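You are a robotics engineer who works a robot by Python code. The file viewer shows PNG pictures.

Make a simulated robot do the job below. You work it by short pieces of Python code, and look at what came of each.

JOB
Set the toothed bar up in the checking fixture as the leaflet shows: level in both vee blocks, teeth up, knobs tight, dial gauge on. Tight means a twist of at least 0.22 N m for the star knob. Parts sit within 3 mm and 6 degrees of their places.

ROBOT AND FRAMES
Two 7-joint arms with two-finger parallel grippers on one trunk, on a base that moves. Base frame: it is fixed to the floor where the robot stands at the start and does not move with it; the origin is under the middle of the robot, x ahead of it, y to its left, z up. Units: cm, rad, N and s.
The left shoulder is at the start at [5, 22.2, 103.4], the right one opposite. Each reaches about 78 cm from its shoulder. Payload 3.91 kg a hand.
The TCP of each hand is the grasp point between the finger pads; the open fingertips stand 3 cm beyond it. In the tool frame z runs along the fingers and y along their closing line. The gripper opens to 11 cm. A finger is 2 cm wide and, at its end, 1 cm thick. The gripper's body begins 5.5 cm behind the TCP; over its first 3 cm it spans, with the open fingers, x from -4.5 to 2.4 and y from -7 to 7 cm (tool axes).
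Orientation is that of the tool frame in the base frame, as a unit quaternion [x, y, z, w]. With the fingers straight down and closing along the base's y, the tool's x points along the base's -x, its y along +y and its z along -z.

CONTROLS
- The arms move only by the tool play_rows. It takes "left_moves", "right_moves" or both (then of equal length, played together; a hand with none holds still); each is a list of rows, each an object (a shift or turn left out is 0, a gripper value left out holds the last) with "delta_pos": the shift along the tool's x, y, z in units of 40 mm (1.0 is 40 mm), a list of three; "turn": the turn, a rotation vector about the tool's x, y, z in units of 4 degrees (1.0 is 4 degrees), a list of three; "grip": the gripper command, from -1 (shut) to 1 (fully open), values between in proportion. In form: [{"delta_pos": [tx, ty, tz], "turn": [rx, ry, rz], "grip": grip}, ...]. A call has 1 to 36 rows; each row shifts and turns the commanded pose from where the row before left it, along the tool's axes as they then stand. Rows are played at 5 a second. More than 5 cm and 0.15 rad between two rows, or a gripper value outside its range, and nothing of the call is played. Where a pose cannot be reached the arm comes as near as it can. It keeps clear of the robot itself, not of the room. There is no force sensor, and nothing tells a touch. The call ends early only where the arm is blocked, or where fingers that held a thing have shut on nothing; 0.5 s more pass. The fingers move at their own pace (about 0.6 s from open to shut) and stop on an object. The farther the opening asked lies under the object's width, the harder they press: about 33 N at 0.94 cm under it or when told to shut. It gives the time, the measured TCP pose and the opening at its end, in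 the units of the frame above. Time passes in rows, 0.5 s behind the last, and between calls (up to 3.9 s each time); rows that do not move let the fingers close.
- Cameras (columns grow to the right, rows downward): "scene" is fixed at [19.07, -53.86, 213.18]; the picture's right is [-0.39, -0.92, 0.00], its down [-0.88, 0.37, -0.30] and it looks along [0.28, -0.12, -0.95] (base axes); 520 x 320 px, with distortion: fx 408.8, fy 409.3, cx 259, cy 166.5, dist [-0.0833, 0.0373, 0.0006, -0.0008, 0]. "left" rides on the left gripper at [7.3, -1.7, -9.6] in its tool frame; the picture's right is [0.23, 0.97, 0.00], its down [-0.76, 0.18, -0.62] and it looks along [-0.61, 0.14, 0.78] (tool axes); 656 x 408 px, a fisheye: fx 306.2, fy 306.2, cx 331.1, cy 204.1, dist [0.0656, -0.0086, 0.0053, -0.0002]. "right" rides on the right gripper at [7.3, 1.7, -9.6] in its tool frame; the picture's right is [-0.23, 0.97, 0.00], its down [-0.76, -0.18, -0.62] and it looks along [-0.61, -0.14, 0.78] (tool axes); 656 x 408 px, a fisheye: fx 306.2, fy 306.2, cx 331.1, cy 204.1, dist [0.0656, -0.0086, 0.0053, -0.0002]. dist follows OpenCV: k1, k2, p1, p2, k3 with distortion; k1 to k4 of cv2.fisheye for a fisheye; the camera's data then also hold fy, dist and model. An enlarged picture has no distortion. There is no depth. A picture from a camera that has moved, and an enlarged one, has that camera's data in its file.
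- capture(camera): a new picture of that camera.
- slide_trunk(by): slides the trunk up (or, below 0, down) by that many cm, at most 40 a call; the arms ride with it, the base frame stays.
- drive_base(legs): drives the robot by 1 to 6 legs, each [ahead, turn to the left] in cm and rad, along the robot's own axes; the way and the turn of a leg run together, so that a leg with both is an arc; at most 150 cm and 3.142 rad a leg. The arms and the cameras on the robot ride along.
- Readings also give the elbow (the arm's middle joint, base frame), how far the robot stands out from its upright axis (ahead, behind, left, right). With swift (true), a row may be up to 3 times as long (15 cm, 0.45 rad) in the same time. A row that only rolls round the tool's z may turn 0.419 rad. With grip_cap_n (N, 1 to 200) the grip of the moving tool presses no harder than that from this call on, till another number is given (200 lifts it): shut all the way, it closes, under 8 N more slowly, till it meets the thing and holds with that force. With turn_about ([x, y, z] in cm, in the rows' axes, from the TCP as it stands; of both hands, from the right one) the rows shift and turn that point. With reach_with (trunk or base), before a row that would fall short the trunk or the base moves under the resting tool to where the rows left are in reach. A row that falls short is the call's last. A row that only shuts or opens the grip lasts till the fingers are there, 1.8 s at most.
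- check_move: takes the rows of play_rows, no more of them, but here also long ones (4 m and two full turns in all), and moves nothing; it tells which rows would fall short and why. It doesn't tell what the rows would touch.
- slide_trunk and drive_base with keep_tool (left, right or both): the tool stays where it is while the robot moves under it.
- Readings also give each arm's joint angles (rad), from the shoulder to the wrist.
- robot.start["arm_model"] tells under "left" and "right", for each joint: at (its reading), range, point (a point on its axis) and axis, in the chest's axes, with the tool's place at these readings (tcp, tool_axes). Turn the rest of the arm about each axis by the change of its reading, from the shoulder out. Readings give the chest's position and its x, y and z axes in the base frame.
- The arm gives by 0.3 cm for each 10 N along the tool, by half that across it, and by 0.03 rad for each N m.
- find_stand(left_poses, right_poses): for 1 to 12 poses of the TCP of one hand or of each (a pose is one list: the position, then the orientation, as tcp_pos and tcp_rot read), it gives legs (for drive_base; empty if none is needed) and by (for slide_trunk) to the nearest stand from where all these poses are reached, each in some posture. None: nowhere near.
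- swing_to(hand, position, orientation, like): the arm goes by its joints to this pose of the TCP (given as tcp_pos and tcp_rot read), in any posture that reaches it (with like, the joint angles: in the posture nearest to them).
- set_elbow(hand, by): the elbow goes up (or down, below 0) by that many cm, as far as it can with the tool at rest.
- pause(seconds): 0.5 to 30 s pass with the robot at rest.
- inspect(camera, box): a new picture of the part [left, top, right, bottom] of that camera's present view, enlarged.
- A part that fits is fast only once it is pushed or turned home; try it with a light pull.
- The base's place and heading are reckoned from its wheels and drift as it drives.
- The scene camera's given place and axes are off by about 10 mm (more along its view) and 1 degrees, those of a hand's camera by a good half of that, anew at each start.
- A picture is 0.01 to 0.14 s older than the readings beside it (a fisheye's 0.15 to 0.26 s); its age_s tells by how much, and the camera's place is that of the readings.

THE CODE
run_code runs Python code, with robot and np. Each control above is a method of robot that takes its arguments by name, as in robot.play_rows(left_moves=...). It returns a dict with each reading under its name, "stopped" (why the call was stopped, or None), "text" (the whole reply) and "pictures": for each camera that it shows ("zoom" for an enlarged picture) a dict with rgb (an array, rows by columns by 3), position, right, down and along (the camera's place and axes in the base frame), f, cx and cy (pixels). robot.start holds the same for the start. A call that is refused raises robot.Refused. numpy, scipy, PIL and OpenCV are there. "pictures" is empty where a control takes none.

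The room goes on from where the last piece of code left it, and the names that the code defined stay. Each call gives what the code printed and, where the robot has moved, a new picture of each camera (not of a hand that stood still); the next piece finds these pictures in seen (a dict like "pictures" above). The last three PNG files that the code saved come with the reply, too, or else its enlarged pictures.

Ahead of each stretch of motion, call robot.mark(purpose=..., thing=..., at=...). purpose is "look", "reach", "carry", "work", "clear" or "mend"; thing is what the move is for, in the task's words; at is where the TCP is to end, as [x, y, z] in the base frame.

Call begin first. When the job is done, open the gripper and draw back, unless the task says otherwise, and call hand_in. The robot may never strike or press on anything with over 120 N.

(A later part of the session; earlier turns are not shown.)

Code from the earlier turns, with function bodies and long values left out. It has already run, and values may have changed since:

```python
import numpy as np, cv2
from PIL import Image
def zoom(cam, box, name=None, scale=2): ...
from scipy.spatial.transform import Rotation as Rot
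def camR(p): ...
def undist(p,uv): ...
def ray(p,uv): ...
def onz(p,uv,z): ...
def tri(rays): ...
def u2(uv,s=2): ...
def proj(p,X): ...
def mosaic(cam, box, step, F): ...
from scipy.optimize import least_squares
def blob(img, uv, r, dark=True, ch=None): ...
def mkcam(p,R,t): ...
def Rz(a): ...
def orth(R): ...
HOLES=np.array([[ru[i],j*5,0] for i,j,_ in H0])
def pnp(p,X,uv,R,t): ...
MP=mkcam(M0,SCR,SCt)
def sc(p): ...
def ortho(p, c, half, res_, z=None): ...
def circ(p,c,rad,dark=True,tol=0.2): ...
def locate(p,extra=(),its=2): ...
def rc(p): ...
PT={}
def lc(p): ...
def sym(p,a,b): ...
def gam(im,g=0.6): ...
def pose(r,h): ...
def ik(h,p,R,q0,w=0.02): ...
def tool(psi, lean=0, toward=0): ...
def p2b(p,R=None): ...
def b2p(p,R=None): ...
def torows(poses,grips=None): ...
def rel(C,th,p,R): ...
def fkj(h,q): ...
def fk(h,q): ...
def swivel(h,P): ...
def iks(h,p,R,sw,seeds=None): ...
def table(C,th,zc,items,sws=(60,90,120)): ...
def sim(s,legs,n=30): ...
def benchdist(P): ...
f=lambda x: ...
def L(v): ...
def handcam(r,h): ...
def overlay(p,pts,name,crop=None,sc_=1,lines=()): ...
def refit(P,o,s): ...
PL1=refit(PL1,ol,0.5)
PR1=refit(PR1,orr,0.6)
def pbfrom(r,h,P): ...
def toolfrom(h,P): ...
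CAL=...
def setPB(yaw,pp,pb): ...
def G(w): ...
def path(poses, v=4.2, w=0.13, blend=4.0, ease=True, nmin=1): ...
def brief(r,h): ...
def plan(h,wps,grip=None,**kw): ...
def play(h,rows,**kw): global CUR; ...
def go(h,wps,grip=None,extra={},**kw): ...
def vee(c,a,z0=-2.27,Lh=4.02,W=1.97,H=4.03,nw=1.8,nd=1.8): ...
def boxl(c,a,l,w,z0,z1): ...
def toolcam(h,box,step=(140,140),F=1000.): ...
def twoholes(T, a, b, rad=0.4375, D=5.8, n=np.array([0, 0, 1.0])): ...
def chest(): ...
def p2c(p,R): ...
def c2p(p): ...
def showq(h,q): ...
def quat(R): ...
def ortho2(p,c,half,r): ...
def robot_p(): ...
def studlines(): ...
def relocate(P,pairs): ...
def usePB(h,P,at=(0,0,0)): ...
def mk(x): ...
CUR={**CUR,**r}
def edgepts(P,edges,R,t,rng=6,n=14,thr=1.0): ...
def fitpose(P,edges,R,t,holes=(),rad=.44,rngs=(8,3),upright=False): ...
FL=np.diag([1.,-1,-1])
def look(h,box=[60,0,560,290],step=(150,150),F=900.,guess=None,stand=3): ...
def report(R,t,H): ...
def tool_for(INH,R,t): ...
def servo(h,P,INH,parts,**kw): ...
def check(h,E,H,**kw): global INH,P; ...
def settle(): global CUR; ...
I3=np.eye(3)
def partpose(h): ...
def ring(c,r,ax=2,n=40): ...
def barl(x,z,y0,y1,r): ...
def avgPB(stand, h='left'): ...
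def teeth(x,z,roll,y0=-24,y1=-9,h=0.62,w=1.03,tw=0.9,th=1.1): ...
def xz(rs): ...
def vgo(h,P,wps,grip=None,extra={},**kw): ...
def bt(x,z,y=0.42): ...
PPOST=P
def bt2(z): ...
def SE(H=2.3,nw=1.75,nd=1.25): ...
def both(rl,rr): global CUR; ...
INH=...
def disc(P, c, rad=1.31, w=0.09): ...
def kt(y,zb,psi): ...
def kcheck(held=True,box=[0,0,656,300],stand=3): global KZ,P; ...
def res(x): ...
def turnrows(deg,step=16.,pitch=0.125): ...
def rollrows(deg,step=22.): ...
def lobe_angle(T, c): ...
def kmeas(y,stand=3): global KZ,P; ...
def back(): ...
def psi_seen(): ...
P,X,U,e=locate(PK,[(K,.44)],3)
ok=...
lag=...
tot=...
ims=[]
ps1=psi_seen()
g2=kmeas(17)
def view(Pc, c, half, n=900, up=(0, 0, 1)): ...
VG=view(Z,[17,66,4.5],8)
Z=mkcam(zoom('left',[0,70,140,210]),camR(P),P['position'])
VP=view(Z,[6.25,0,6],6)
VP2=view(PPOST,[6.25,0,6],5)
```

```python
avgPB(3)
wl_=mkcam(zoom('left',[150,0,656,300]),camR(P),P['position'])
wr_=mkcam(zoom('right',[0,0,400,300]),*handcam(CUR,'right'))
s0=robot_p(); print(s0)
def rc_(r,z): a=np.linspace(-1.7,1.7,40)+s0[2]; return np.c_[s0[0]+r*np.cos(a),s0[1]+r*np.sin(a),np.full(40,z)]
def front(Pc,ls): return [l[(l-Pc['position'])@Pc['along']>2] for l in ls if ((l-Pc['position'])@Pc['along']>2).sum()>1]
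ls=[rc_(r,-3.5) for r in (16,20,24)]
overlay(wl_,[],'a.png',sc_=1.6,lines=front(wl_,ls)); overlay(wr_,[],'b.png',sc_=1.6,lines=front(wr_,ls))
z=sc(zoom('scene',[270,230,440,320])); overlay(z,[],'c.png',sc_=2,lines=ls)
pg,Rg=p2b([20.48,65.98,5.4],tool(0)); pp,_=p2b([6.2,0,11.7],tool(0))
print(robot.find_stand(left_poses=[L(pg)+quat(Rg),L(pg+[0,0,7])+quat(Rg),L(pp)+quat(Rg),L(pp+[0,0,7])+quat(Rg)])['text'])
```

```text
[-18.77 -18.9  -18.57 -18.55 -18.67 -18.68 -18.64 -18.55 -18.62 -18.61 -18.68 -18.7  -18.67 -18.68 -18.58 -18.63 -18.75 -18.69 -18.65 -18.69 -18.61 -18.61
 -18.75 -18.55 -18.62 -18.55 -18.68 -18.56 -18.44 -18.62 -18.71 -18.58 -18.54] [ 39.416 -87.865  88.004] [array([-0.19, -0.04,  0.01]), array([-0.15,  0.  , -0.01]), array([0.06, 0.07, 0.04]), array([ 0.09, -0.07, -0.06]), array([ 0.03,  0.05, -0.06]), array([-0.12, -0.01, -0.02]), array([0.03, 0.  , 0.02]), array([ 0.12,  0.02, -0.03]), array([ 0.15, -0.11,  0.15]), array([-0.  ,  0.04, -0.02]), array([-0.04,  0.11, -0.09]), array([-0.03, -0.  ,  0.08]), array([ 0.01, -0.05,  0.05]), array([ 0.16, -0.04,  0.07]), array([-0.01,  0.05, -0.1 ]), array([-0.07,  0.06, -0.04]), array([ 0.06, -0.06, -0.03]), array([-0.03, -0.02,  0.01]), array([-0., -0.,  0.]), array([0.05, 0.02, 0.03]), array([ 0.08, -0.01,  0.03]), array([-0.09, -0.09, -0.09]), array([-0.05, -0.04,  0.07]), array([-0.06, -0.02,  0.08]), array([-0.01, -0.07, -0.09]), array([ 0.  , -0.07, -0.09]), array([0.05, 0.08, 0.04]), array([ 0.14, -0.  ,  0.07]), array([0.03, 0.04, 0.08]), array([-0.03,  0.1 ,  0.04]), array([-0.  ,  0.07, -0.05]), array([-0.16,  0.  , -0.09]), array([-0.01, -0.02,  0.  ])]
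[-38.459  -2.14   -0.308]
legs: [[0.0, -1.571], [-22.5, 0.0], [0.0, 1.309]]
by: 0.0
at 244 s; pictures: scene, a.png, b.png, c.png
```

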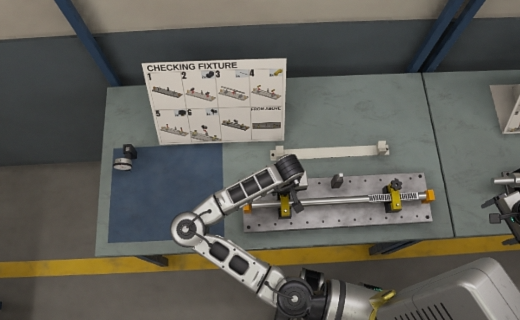

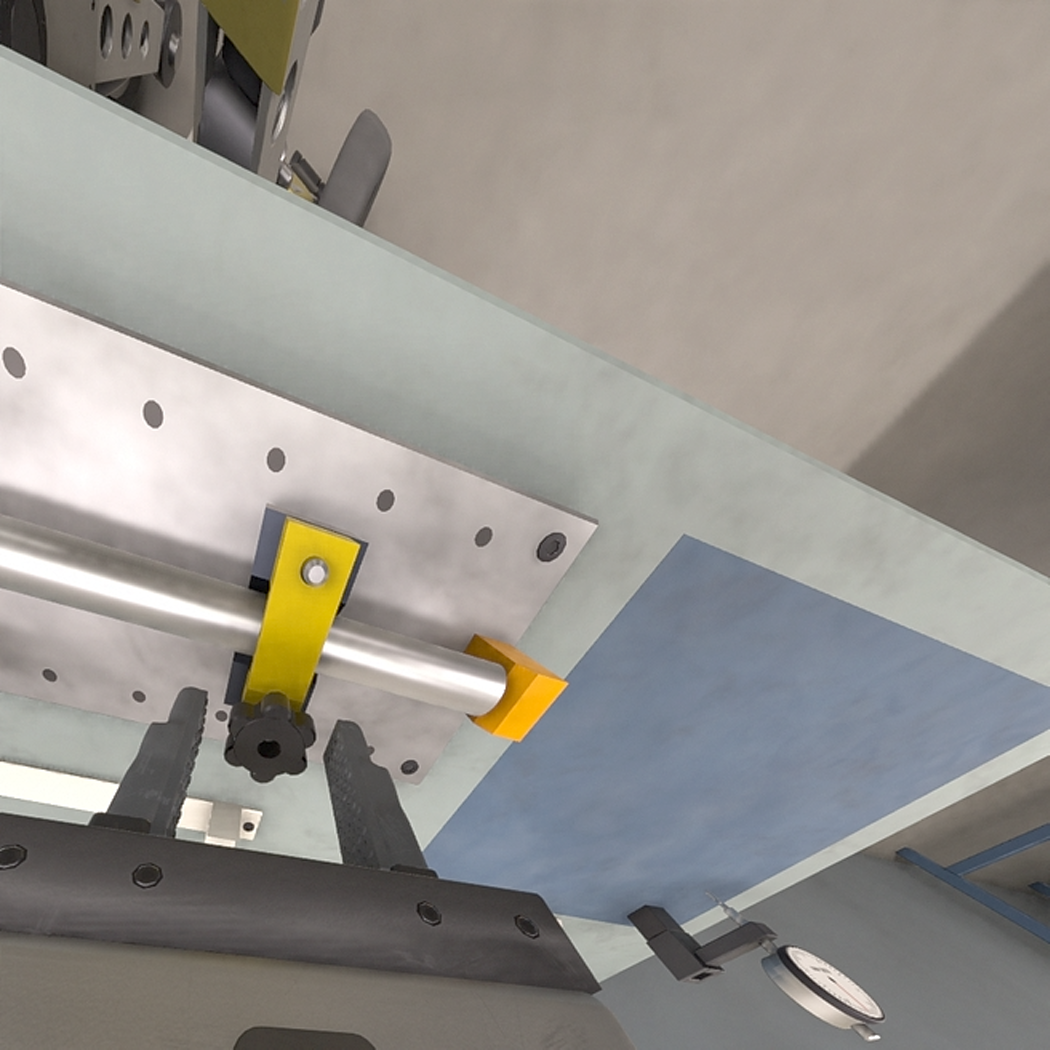

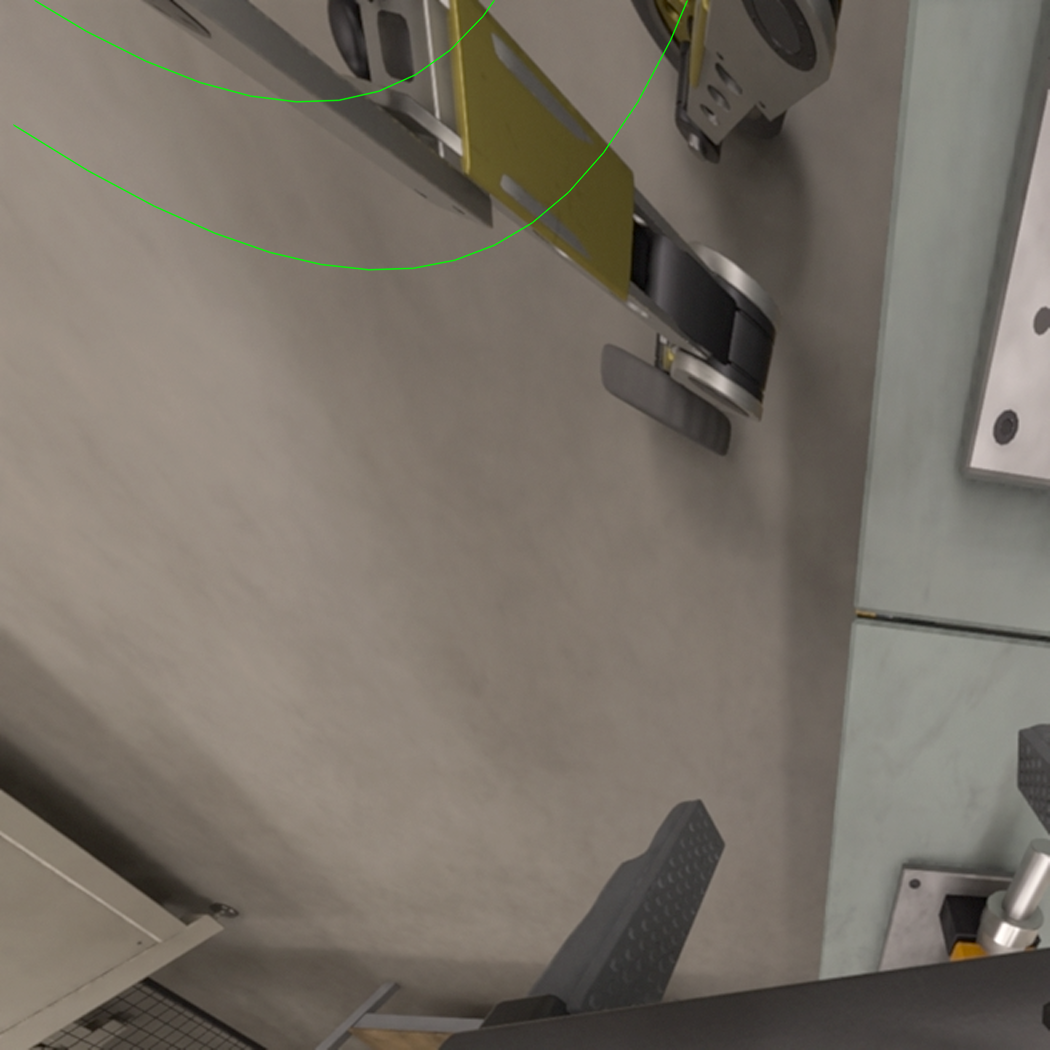

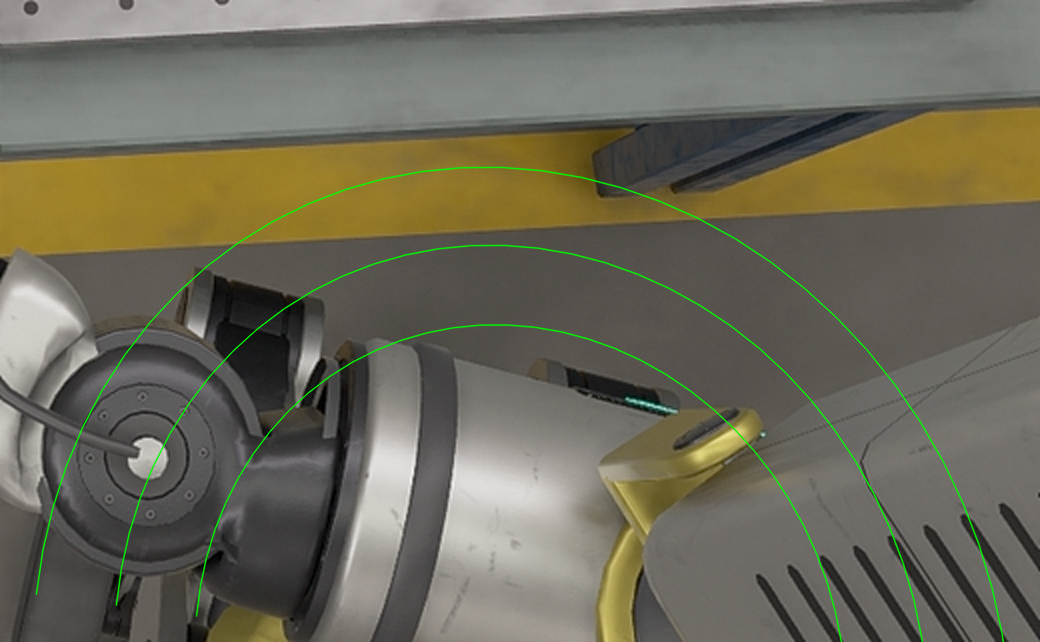

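```python
goal=np.array([-35.5,16,np.radians(-18)])
def mk(x): return [[-7,float(x[0])],[float(x[1]),0],[6,float(x[2])]]
x=least_squares(lambda x: sim(s0,mk(x))[-1]-goal,[1.5,19,-1.5]).x; legs=mk(x); Pth=sim(s0,legs); print(legs,Pth[29::30],Pth[:,0].max())
p,R=b2p(*pose(CUR,'left'))
r=go('left',[(p+[0,0,3.5],R),(p+[0,0,9],tool(-150))],v=3,blend=1.5)
if r and not r['stopped']:
    robot.mark(purpose='reach',thing='dial gauge',at=L(p2b([20.48,65.98,5.4])))
    r=robot.drive_base(legs=legs); CUR={**CUR,**r}; brief(CUR,'left'); print(robot_p()); settle()
    M=mosaic('left',[0,0,500,300],(160,160),700.); P=mkcam(M,*handcam(CUR,'left'))
    overlay(P,HOLES[(HOLES-P['position'])@P['along']>2],'a.png',sc_=0.6); print(M['rgb'].shape)
```

```text
[[-7, 1.681241167753579], [18.97526899545199, 0], [6, -1.6877185916799022]] [[-43.804  -5.292   1.374]
 [-40.085  13.315   1.374]
 [-35.5    16.     -0.314]] -35.49999999999999
left t 246.1 stop None tcp [ 2.832 17.086 19.246] psi -150.00 z [ 0.003 -0.001 -1.   ] w 5.16 
   q [1.913, 1.258, -1.457, 2.072, -1.257, 1.897, -1.443] elbow [-9.163 41.197 28.446] chest [1.99, -77.12, 112.5]
["left joints allow a turn about the tool's z of: [1.571, -4.363]"]
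   rows 7 err [-0.042  0.155  0.15 ] [-0.057 -0.152  0.004]
left t 255.9 stop None tcp [ 6.905 33.045 19.216] psi -152.30 z [ 0.004 -0.005 -1.   ] w 5.16 
   q [1.909, 1.257, -1.454, 2.072, -1.258, 1.894, -1.445] elbow [-4.552 57.844 28.306] chest [10.78, -61.6, 112.38]
[-35.485  16.045  -0.339]
(1936, 1999, 3)
at 256 s; pictures: scene, right, left, a.png
```

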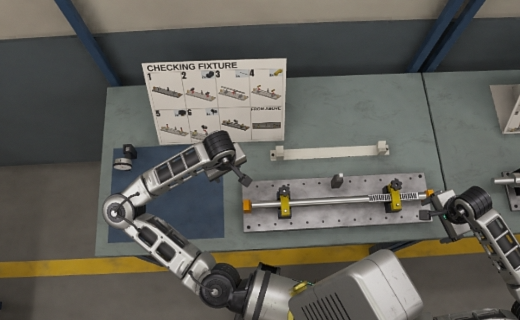

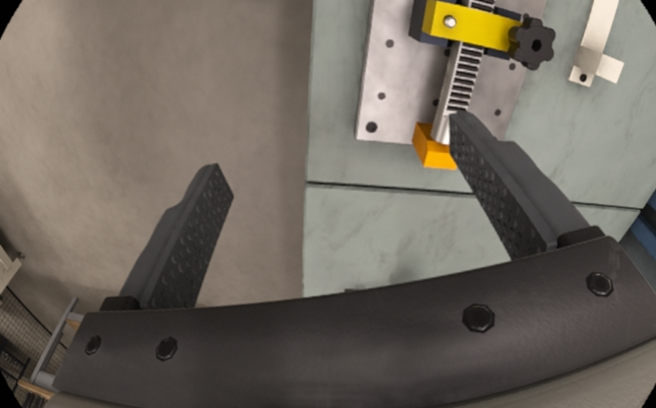

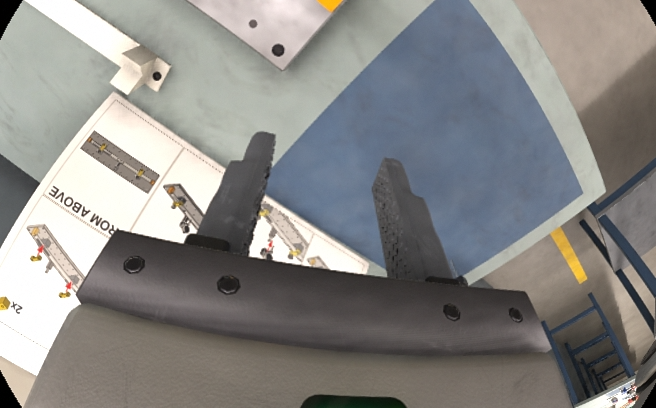

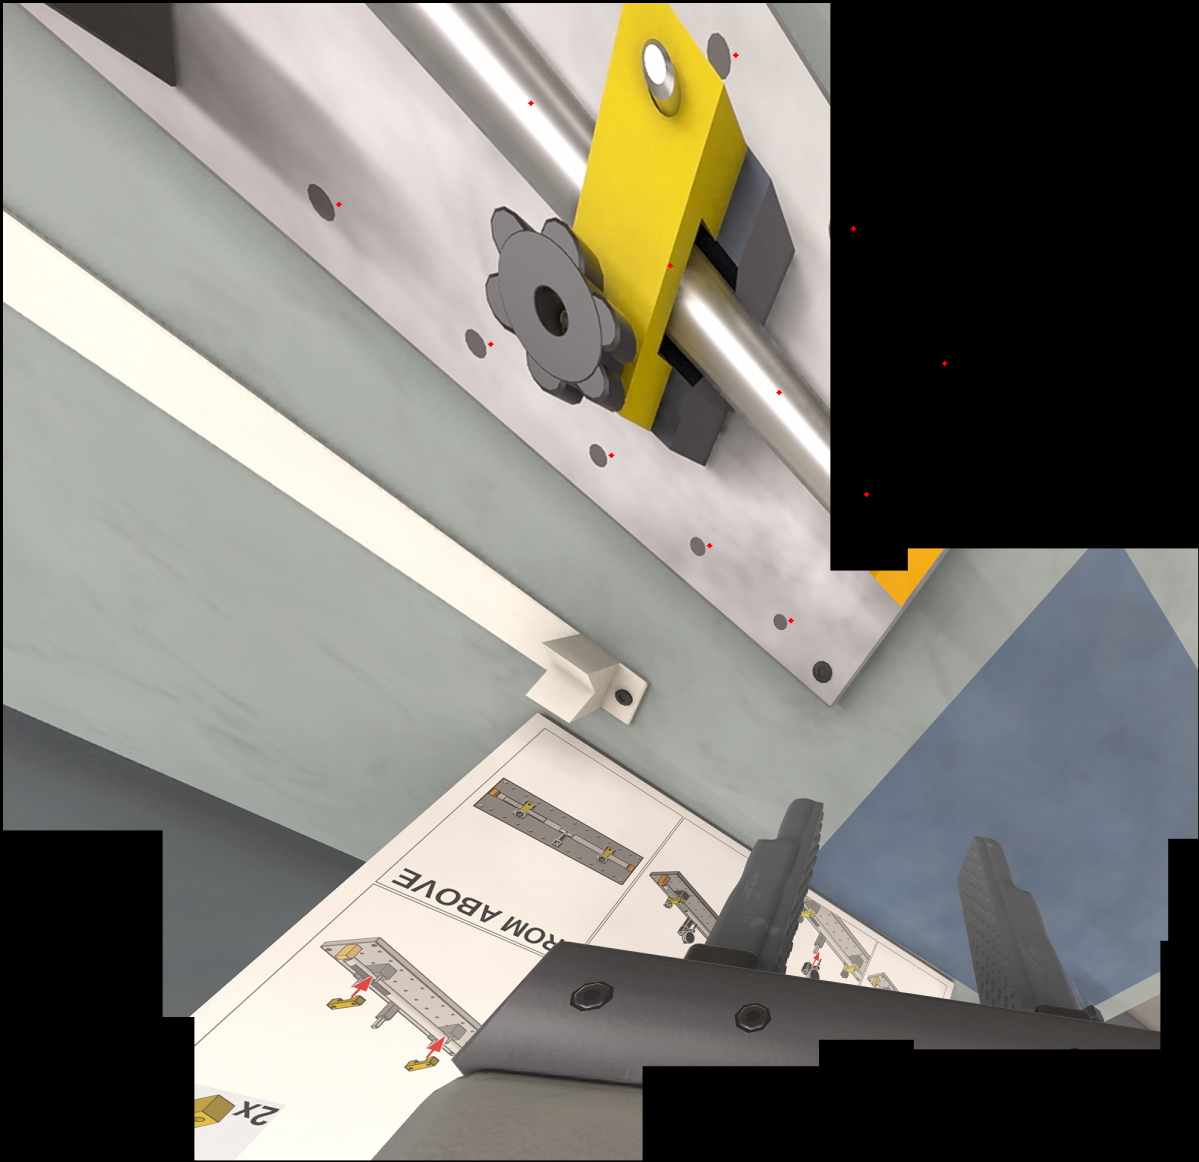

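```python
X=np.array([[7,5,0],[7,10,0],[7,15,0],[7,20,0],[7,25,0],[-5.5,10,0],[7.5,28.3,0.05],[2.9,17,8.58],[-2.9,17,6.85]]); U=np.array([u2(q,.6) for q in [(321,202),(475.5,343.5),(598,455),(697.5,546),(780,621.5),(719,56),(822,671.5),(551,311),(655,64)]])
print(proj(P,X)*.6)
R_,t_,e=pnp(P,X,U,camR(P),P['position']); print(e.std(),t_,P['position']); P=mkcam(P,R_,t_)
if e.std()<1.5:
    usePB('left',P,at=(7,25,0)); CAL['left'].append((4,pose(CUR,'left'),(R_,t_)))
    GS=np.array([20.48,65.98,4.72])
    wps=[([14,50,19],tool(-75)),([GS[0]+.3,GS[1],18],tool(-3)),([GS[0],GS[1],10.3],tool(0))]
    c=robot.check_move(left_moves=plan('left',wps,v=3.5,w=0.14,blend=2)+[{'delta_pos':[0,0,1.22]}])['text']; print(c)
    if 'every row' in c:
        robot.mark(purpose='reach',thing='dial gauge',at=L(p2b([20.48,65.98,5.4])))
        go('left',wps,v=3.5,w=0.14,blend=2); settle()
        M=mosaic('left',[200,40,460,280],(130,130),1300.); PG=mkcam(M,*handcam(CUR,'left'))
        overlay(PG,[PT['matBL'],PT['gpost']],'a.png',lines=boxl(GS,0,2.76,2.76,0.72,4.72))
```

```text
[[ 338.56   204.062]
 [ 490.479  343.935]
 [ 611.146  455.034]
 [ 709.305  545.411]
 [ 790.717  620.368]
 [ 577.614 -178.014]
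 [ 832.349  670.291]
 [ 571.537  309.198]
 [ 677.366   62.556]]
63.3539169479118 [ 4.587 30.564 29.066] [ 0.904 28.076 29.015]
at 256 s; pictures: none, as the robot has not moved
```

```python
X[5]=[-5.5,15,0]; P=mkcam(M,*handcam(CUR,'left'))
R_,t_,e=pnp(P,X,U,camR(P),P['position']); print(e.std(),t_,P['position']); P=mkcam(P,R_,t_)
if e.std()<1.5:
    usePB('left',P,at=(7,25,0)); CAL['left'].append((4,pose(CUR,'left'),(R_,t_)))
    GS=np.array([20.48,65.98,4.72])
    wps=[([14,50,19],tool(-75)),([GS[0]+.3,GS[1],18],tool(-3)),([GS[0],GS[1],10.3],tool(0))]
    c=robot.check_move(left_moves=plan('left',wps,v=3.5,w=0.14,blend=2)+[{'delta_pos':[0,0,1.22]}])['text']; print(c)
    if 'every row' in c:
        robot.mark(purpose='reach',thing='dial gauge',at=L(p2b([20.48,65.98,5.4])))
        go('left',wps,v=3.5,w=0.14,blend=2); settle()
        M=mosaic('left',[200,40,460,280],(130,130),1300.); PG=mkcam(M,*handcam(CUR,'left'))
        overlay(PG,[PT['matBL'],PT['gpost']],'a.png',lines=boxl(GS,0,2.76,2.76,0.72,4.72))
```

```text
0.3327584666014264 [ 0.433 28.443 28.939] [ 0.904 28.076 29.015]
PB [-18.87    0.025  -0.05 ] [ 39.617 -88.344  88.081]
every row is in reach
left t 261.4 stop None tcp [20.194 66.119 10.279] psi 0.00 z [-0.004  0.001 -1.   ] w 5.16 
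   q [1.702, 1.391, -1.543, 0.935, -1.648, 1.712, -0.129] elbow [-7.457 60.134 25.489] chest [10.78, -61.41, 112.44]
["left joints allow a turn about the tool's z of: [2.793, -3.142]"]
   rows 23 err [-0.286  0.139 -0.021] [0.075 0.245 0.002]
at 262 s; pictures: scene, left, a.png
```

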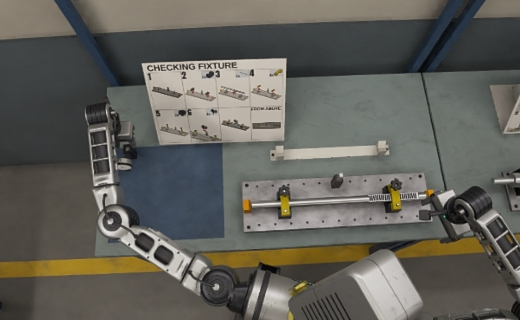

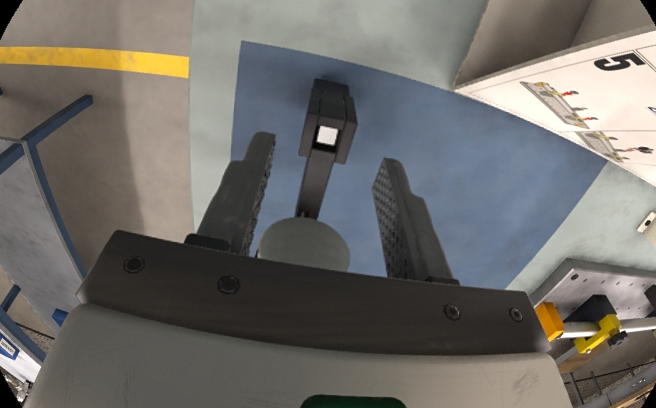

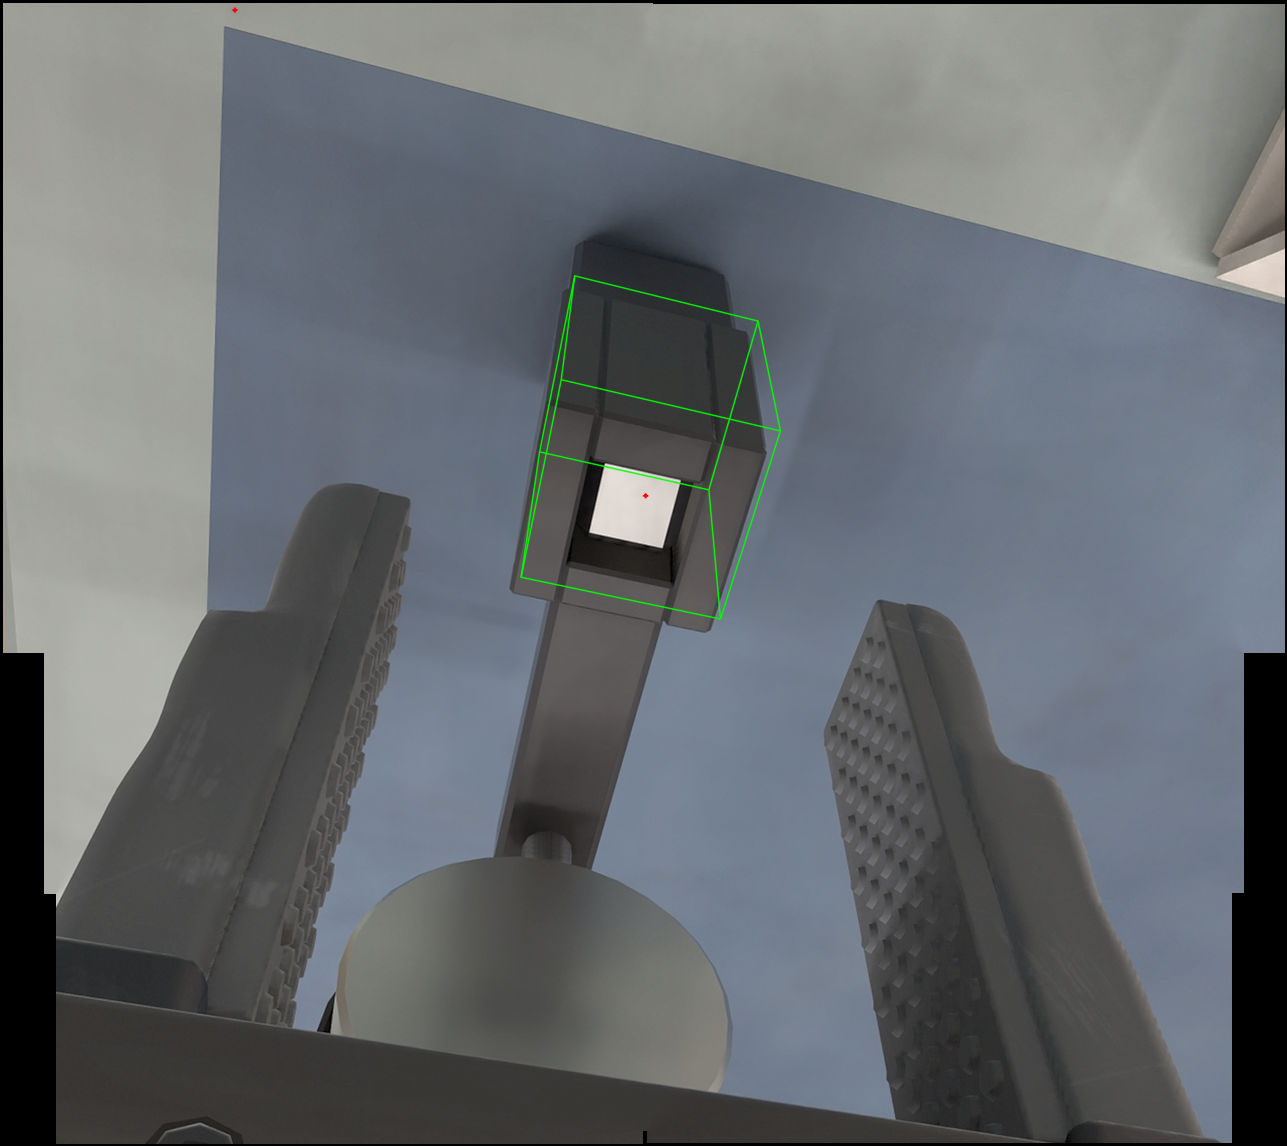

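```python
M2=mosaic('left',[530,240,656,366],(126,126),600.); P2=mkcam(M2,camR(PG),PG['position']+[0.28,-0.1,0])
Xs=[];Us=[]
for h_ in HOLES:
    b=circ(P2,h_,.38)
    if b is not None: Xs.append(h_); Us.append(proj(mkcam(PG,camR(P2),P2['position']),b[0])[0])
print(len(Xs))
Xs+= [PT['matBL'],PT['gpost']]*3; Us+=[(224,27),(634.5,506)]*3
R_,t_,e=pnp(PG,np.array(Xs),np.array(Us),camR(P2),P2['position']); print(e.std(),t_-PG['position'],np.degrees(Rot.from_matrix(R_@camR(PG).T).as_rotvec()))
PG=mkcam(PG,R_,t_); print(toolfrom('left',PG))
im,bk=ortho(PG,GS,2.5,0.005); im=gam(im,.6)
for hw in (0.77,1.38): cv2.rectangle(im,(int(500-hw/.005),)*2,(int(500+hw/.005),)*2,(0,255,0),1)
Image.fromarray(im).save('a.png')
overlay(PG,[PT['matBL'],PT['gpost']],'b.png',lines=boxl(GS,0,2.76,2.76,0.72,4.72)+[ring([15.2,65.99,8.02],2.7,0)]);
```

```text
10
0.9042959560318645 [ 0.123 -0.122  0.059] [-0.048 -0.302 -0.169]
(array([20.351, 66.018, 10.339]), array([[ 1.   , -0.003,  0.003],
       [-0.003, -1.   ,  0.001],
       [ 0.003, -0.001, -1.   ]]))
at 262 s; pictures: a.png, b.png
```

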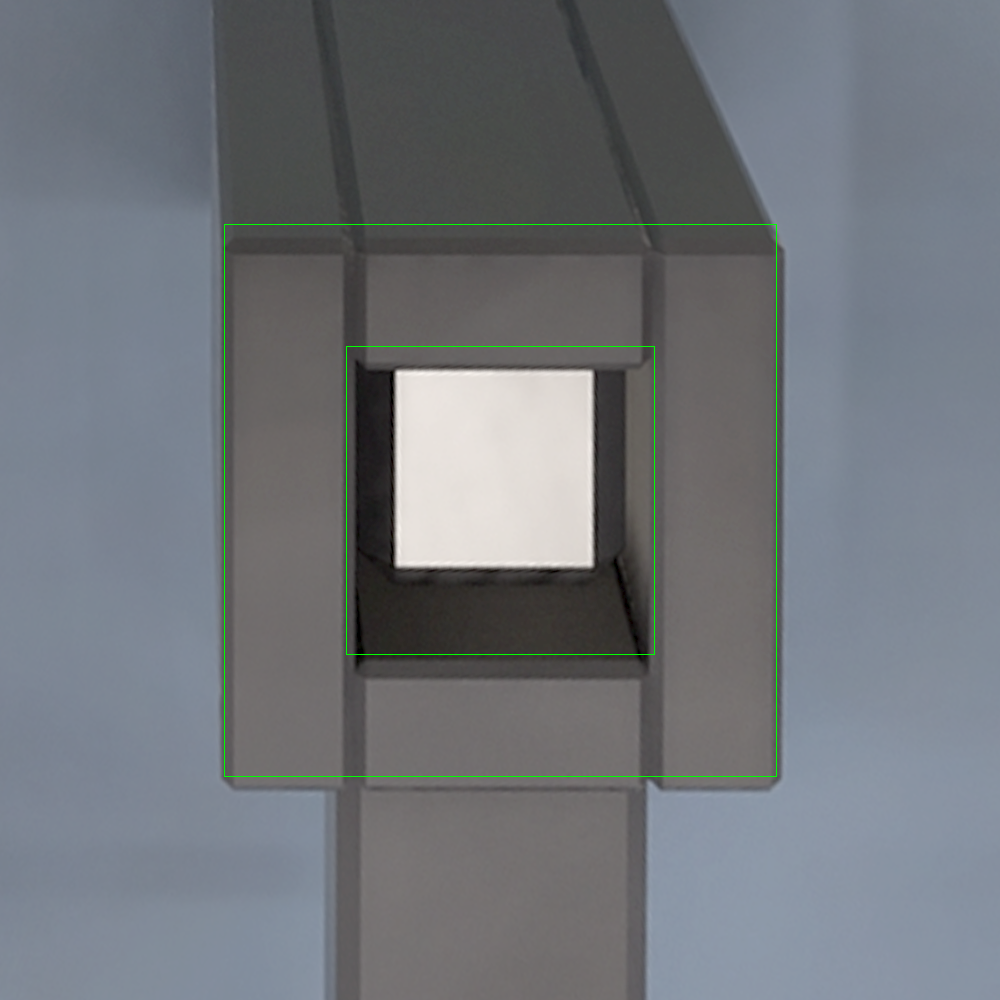

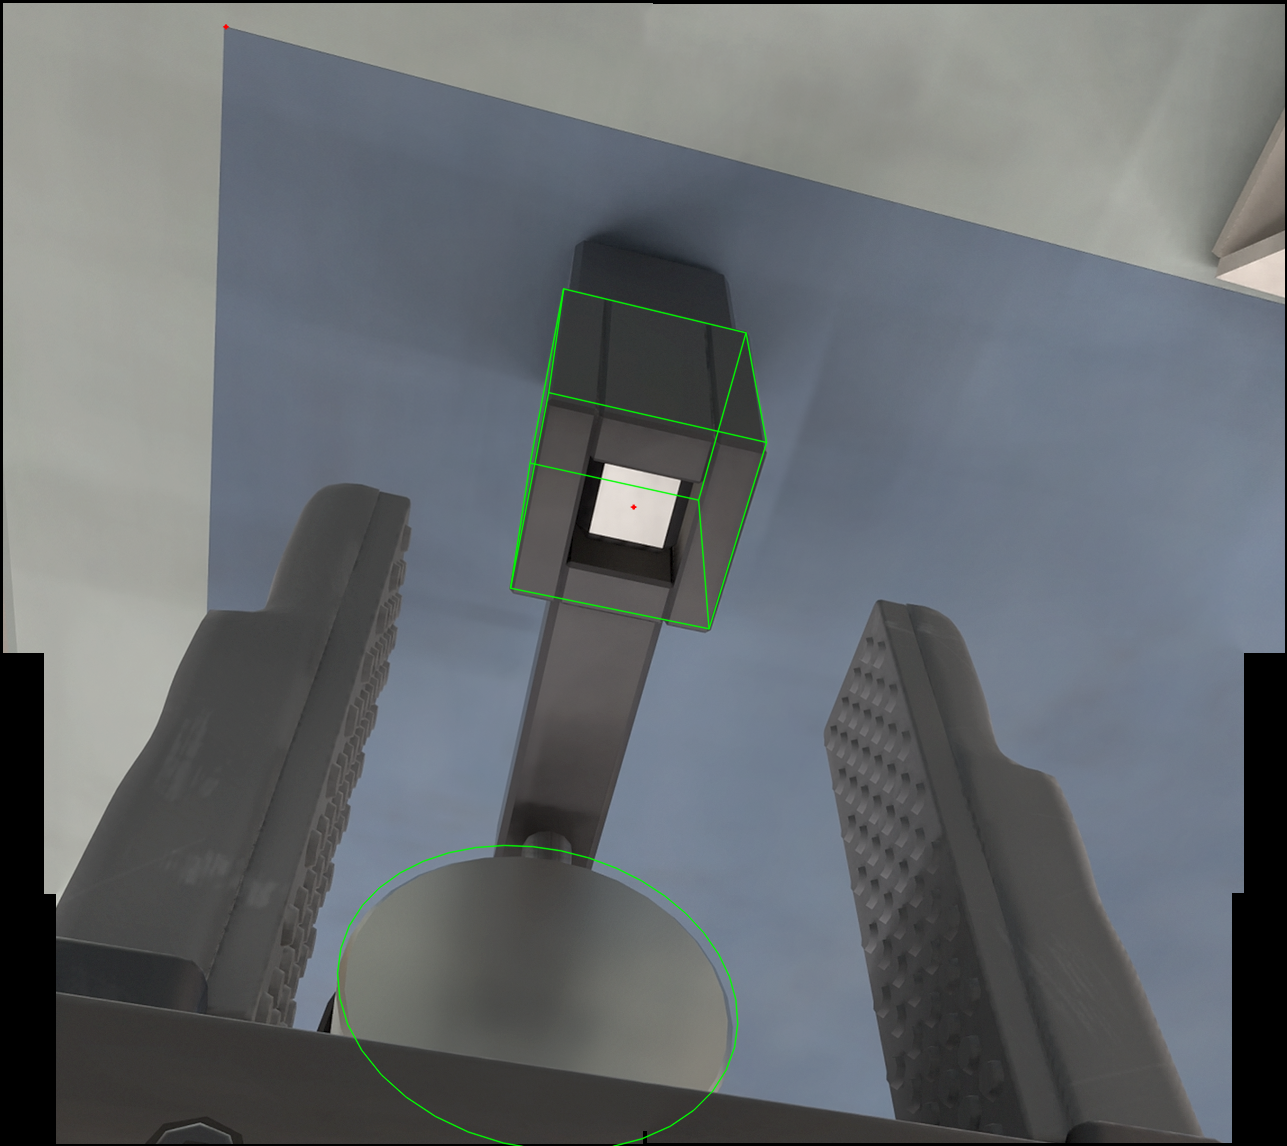

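```python
RGt=tool(0,1.4,180); top=np.array([20.42,65.97,4.77]); gG=top-0.7*RGt[:,2]
vgo('left',PG,[(gG-3.5*RGt[:,2],RGt),(gG,RGt)],v=1.5,blend=0.8,grip=4.4); settle()
h1,h2,ho=0.805,1.34,1.395
GE=[((h2,h1,0),(h2,h2,0)),((h2,-h1,0),(h2,-h2,0)),((h2,-.69,0),(h2,.69,0)),((-h2,h1,0),(-h2,h2,0)),((-h2,-h1,0),(-h2,-h2,0)),((-h1,-.69,0),(-h1,.69,0)),
    ((-h2,h1,0),(h2,h1,0)),((-h2,-h1,0),(h2,-h1,0)),((-h2,h2,0),(h2,h2,0)),((-h2,-ho,-.055),(h2,-ho,-.055)),((ho,-h2,-3.945),(ho,h2,-3.945)),((h2,-ho,-.1),(h2,-ho,-3.9))]
T=toolcam('left',[240,50,440,290],step=(130,130),F=1300.)
IG=fitpose(T,GE,FL,np.array([0,0,0.7]),rngs=(10,5,3)); print(IG[1],np.degrees(Rot.from_matrix(IG[0]@FL).as_rotvec()))
overlay(T,[],'a.png',lines=[np.array(e)@IG[0].T+IG[1] for e in GE]);
```

```text
left t 263.3 stop None tcp [20.283 66.012  5.449] psi 0.09 z [ 0.024  0.004 -1.   ] w 4.35 
   q [1.574, 1.424, -1.576, 0.979, -1.571, 1.548, -0.108] elbow [-8.455 60.829 24.079] chest [10.78, -61.41, 112.44]
["left joints allow a turn about the tool's z of: [2.793, -2.967]"]
fit n 162 holes 0 med 0.22
[-0.073  0.035  0.654] [-0.135  0.16  -0.098]
at 264 s; pictures: scene, left, a.png
```

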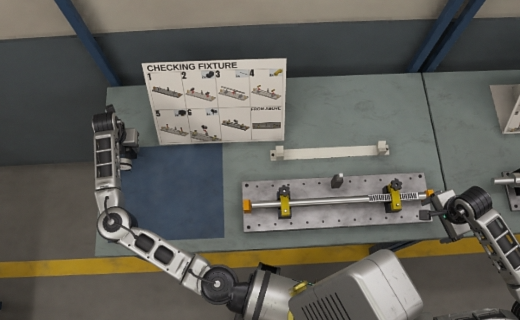

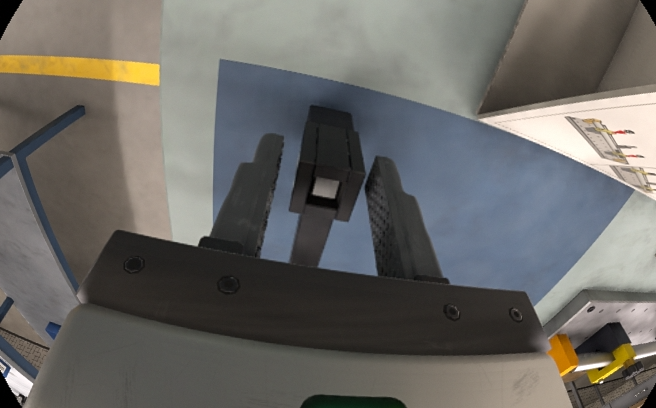

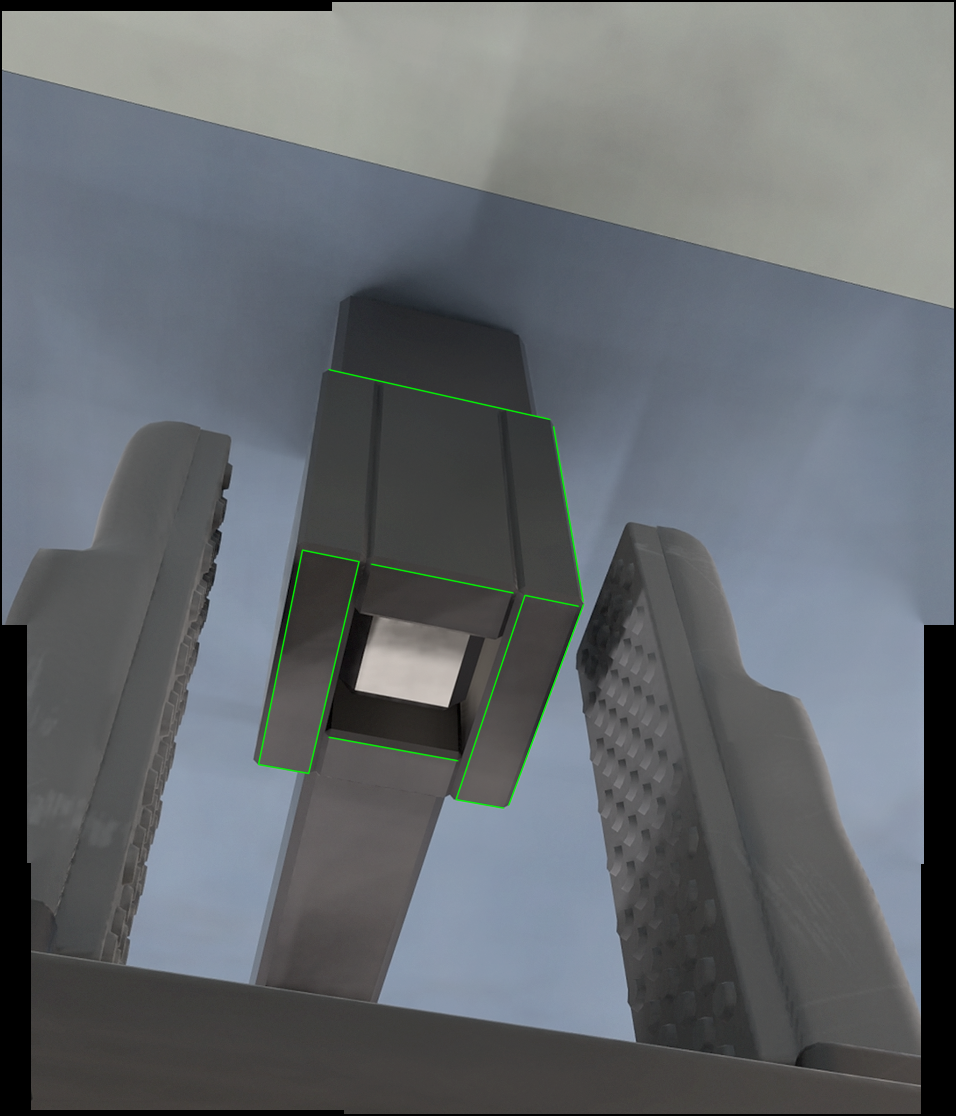

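```python
play('left',[{'grip':-1}])
if abs(CUR['left_gripper_width']-2.77)<0.15:
    robot.mark(purpose='carry',thing='dial gauge',at=L(p2b([6.2,0,11.65])))
    def gp(lean,dz): R=tool(0,lean,180); return np.array([0,0,dz])-2.6*R[:,2],R
    play('left',torows([gp(1.4,0),gp(0.6,0.15),gp(0,0.5),gp(0,1.1),gp(0,2.0),gp(0,3.0),gp(0,4.0),gp(0,4.7)])); settle()
    T=toolcam('left',[240,50,440,290],step=(130,130),F=1300.)
    IG=fitpose(T,GE,*IG,rngs=(8,4,3)); print(IG[1],np.degrees(Rot.from_matrix(IG[0]@FL).as_rotvec()))
    overlay(T,[],'a.png',lines=[np.array(e)@IG[0].T+IG[1] for e in GE]);
```

```text
left t 264.4 stop None tcp [20.29  65.993  5.479] psi -0.02 z [ 0.026  0.002 -1.   ] w 2.75 
   q [1.574, 1.424, -1.574, 0.979, -1.569, 1.548, -0.11] elbow [-8.455 60.829 24.079] chest [10.77, -61.41, 112.44]
["left joints allow a turn about the tool's z of: [2.793, -2.967]"]
left t 266.3 stop None tcp [20.393 66.092 10.139] psi 0.12 z [-0.002  0.002 -1.   ] w 2.75 
   q [1.677, 1.384, -1.517, 0.925, -1.653, 1.71, -0.129] elbow [-7.914 60.359 25.139] chest [10.79, -61.4, 112.44]
["left joints allow a turn about the tool's z of: [2.793, -3.142]"]
fit n 165 holes 0 med 0.37
[-0.086  0.048  0.689] [ 0.215  0.105 -0.181]
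at 267 s; pictures: scene, left, a.png
```

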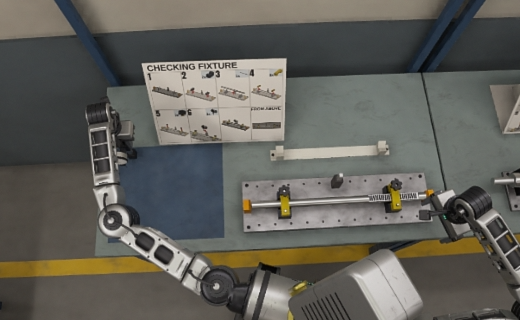

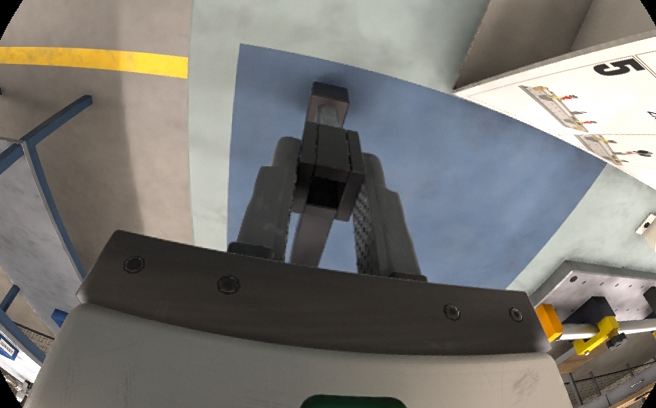

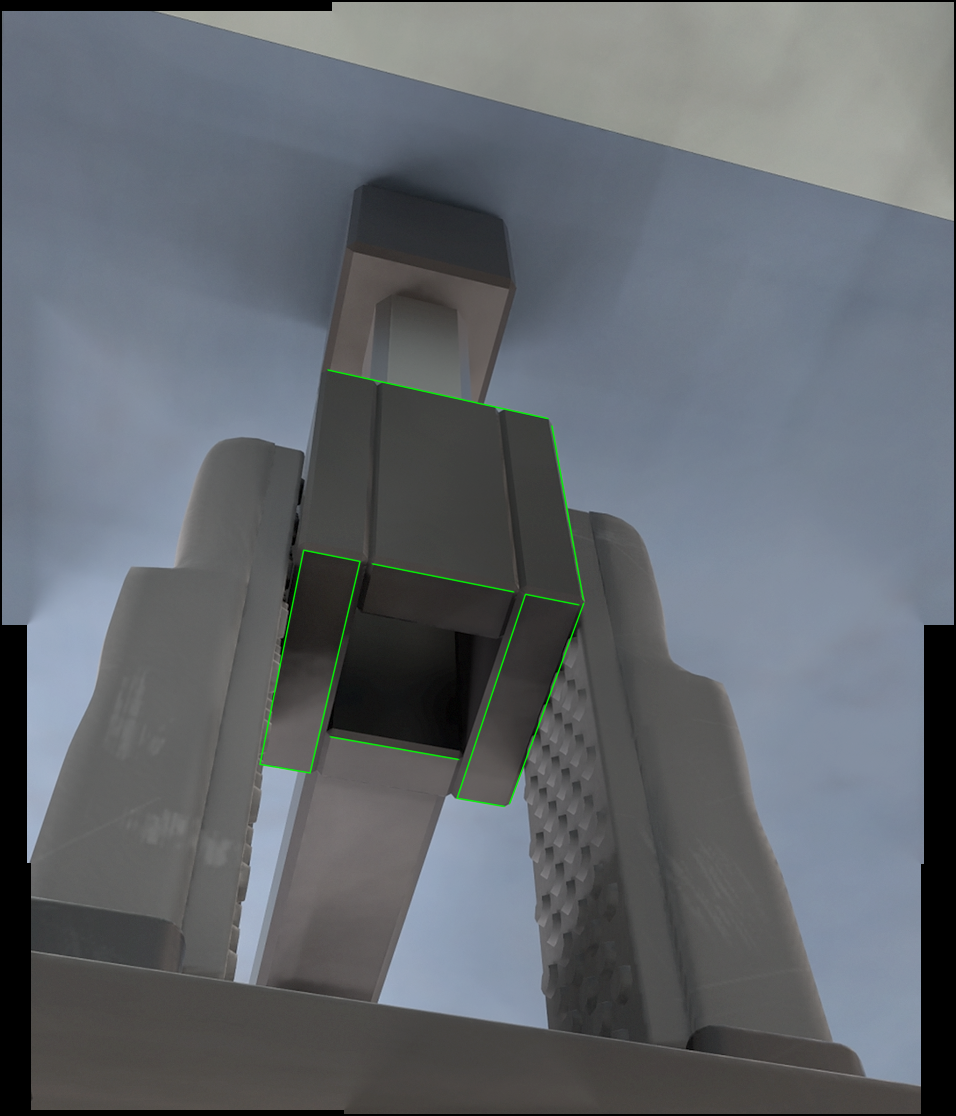

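```python
wps=[([19,65,15],tool(0)),([9,35,19.5],tool(0)),([6.3,0.7,19.5],tool(0)),tool_for(IG,I3,[6.2,0,15.4])]
r=go('left',wps,v=3.8,blend=2.5)
def gcheck():
    global P,INH,T
    P=look('left',box=[0,0,656,300],stand=4); T=toolcam('left',[240,50,440,290],step=(130,130),F=1300.)
    old=INH; INH=fitpose(T,GE,*INH,rngs=(6,3,2)); print('in hand',INH[1],np.degrees(Rot.from_matrix(INH[0]@FL).as_rotvec()))
    R,t=partpose('left'); print('sleeve top',t,'bottom',t-4*R[:,2],'up',R[:,2],'yaw %.2f'%np.degrees(np.arctan2(R[1,0],R[0,0])))
    TP=mkcam(T,camR(P),P['position']); overlay(TP,[],'a.png',lines=[np.array(e)@R.T+t for e in GE]+boxl((6.2,0),0,2.6,2.6,0,6.9))
if r: settle(); INH=IG; gcheck()
```

```text
left t 271.5 stop None tcp [ 6.4   -0.133 16.129] psi 0.12 z [-0.004 -0.001 -1.   ] w 2.75 
   q [1.813, 0.155, -1.548, 1.361, -1.346, 1.677, 1.559] elbow [ 4.068 28.333 31.949] chest [10.79, -61.41, 112.46]
["left joints allow a turn about the tool's z of: [4.538, -1.92]"]
   rows 22 err [ 0.112 -0.184  0.04 ] [0.178 0.121 0.295]
plate holes 18 rms 0.1 tcp seen [ 6.42  -0.139 16.21 ] minus read [0.039 0.001 0.061] [-0.057 -0.04  -0.094]
fit n 168 holes 0 med 0.35
in hand [-0.074  0.049  0.681] [ 0.304  0.078 -0.103]
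sleeve top [ 6.344 -0.189 15.529] bottom [ 6.336 -0.174 11.529] up [ 0.002 -0.004  1.   ] yaw 0.12
at 272 s; pictures: scene, left, a.png
```

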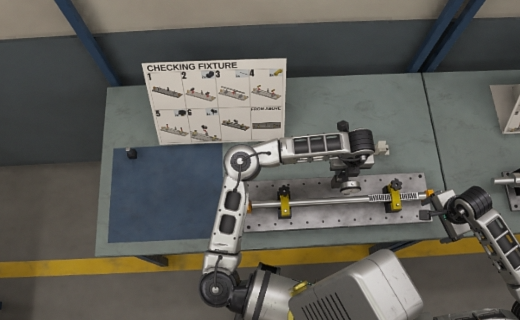

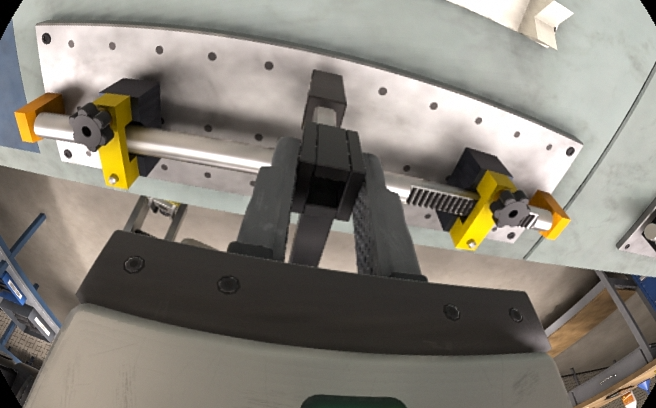

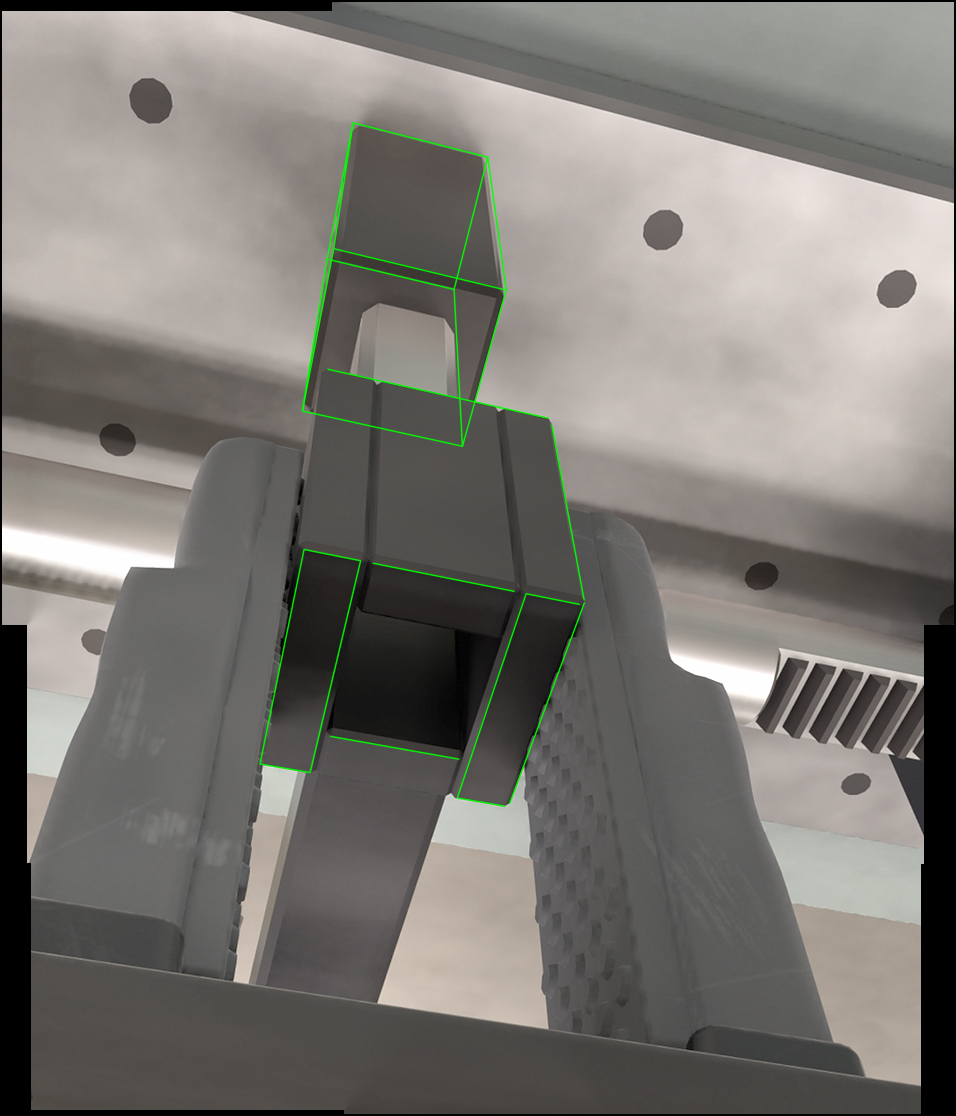

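```python
def gfix(I_):
    # the pads fix roll and yaw; keep the measured bottom
    b=I_[1]-4*I_[0][:,2]; ry=Rot.from_matrix(I_[0]@FL).as_rotvec()[1]; R=Rot.from_rotvec([0,ry,0]).as_matrix()@FL; return R,b+4*R[:,2]
servo('left',P,gfix(INH),[(I3,[6.2,0,4+z]) for z in (11.25,10.95,10.65,10.35,10.05,9.75)]); settle(); gcheck()
R_,t_=partpose('left')
if abs(t_[2]-13.75)<0.17 and R_[2,2]>0.9998:
    servo('left',P,gfix(INH),[(I3,[6.2,0,4+z]) for z in (9.3,8.7,8.1,7.55,7.1,6.8)]); settle(); gcheck()
```

```text
left t 273.6 stop None tcp [ 6.279  0.005 14.319] psi 0.12 z [-0.004 -0.001 -1.   ] w 2.75 
   q [1.785, 0.169, -1.566, 1.396, -1.367, 1.646, 1.573] elbow [ 4.417 28.674 30.869] chest [10.79, -61.42, 112.46]
["left joints allow a turn about the tool's z of: [4.538, -1.396]"]
plate holes 16 rms 0.08 tcp seen [ 6.29   0.073 14.437] minus read [0.011 0.067 0.107] [-0.051 -0.052 -0.104]
fit n 168 holes 0 med 0.29
in hand [-0.075  0.047  0.683] [ 0.268  0.093 -0.136]
sleeve top [ 6.213  0.025 13.754] bottom [6.208 0.037 9.754] up [ 0.001 -0.003  1.   ] yaw 0.15
left t 275.5 stop None tcp [ 6.415 -0.022 11.589] psi 0.11 z [-0.004 -0.003 -1.   ] w 2.75 
   q [1.742, 0.175, -1.595, 1.419, -1.405, 1.599, 1.583] elbow [ 4.714 28.701 29.269] chest [10.77, -61.4, 112.46]
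["left joints allow a turn about the tool's z of: [4.538, -1.396]"]
plate holes 16 rms 0.16 tcp seen [ 6.292  0.019 11.68 ] minus read [-0.123  0.041  0.09 ] [-0.095 -0.081 -0.087]
fit n 159 holes 0 med 0.31
in hand [-0.073  0.047  0.68 ] [ 0.274  0.11  -0.138]
sleeve top [ 6.219 -0.031 10.999] bottom [ 6.225 -0.027  6.999] up [-0.002 -0.001  1.   ] yaw 0.17
at 276 s; pictures: scene, left, a.png
```

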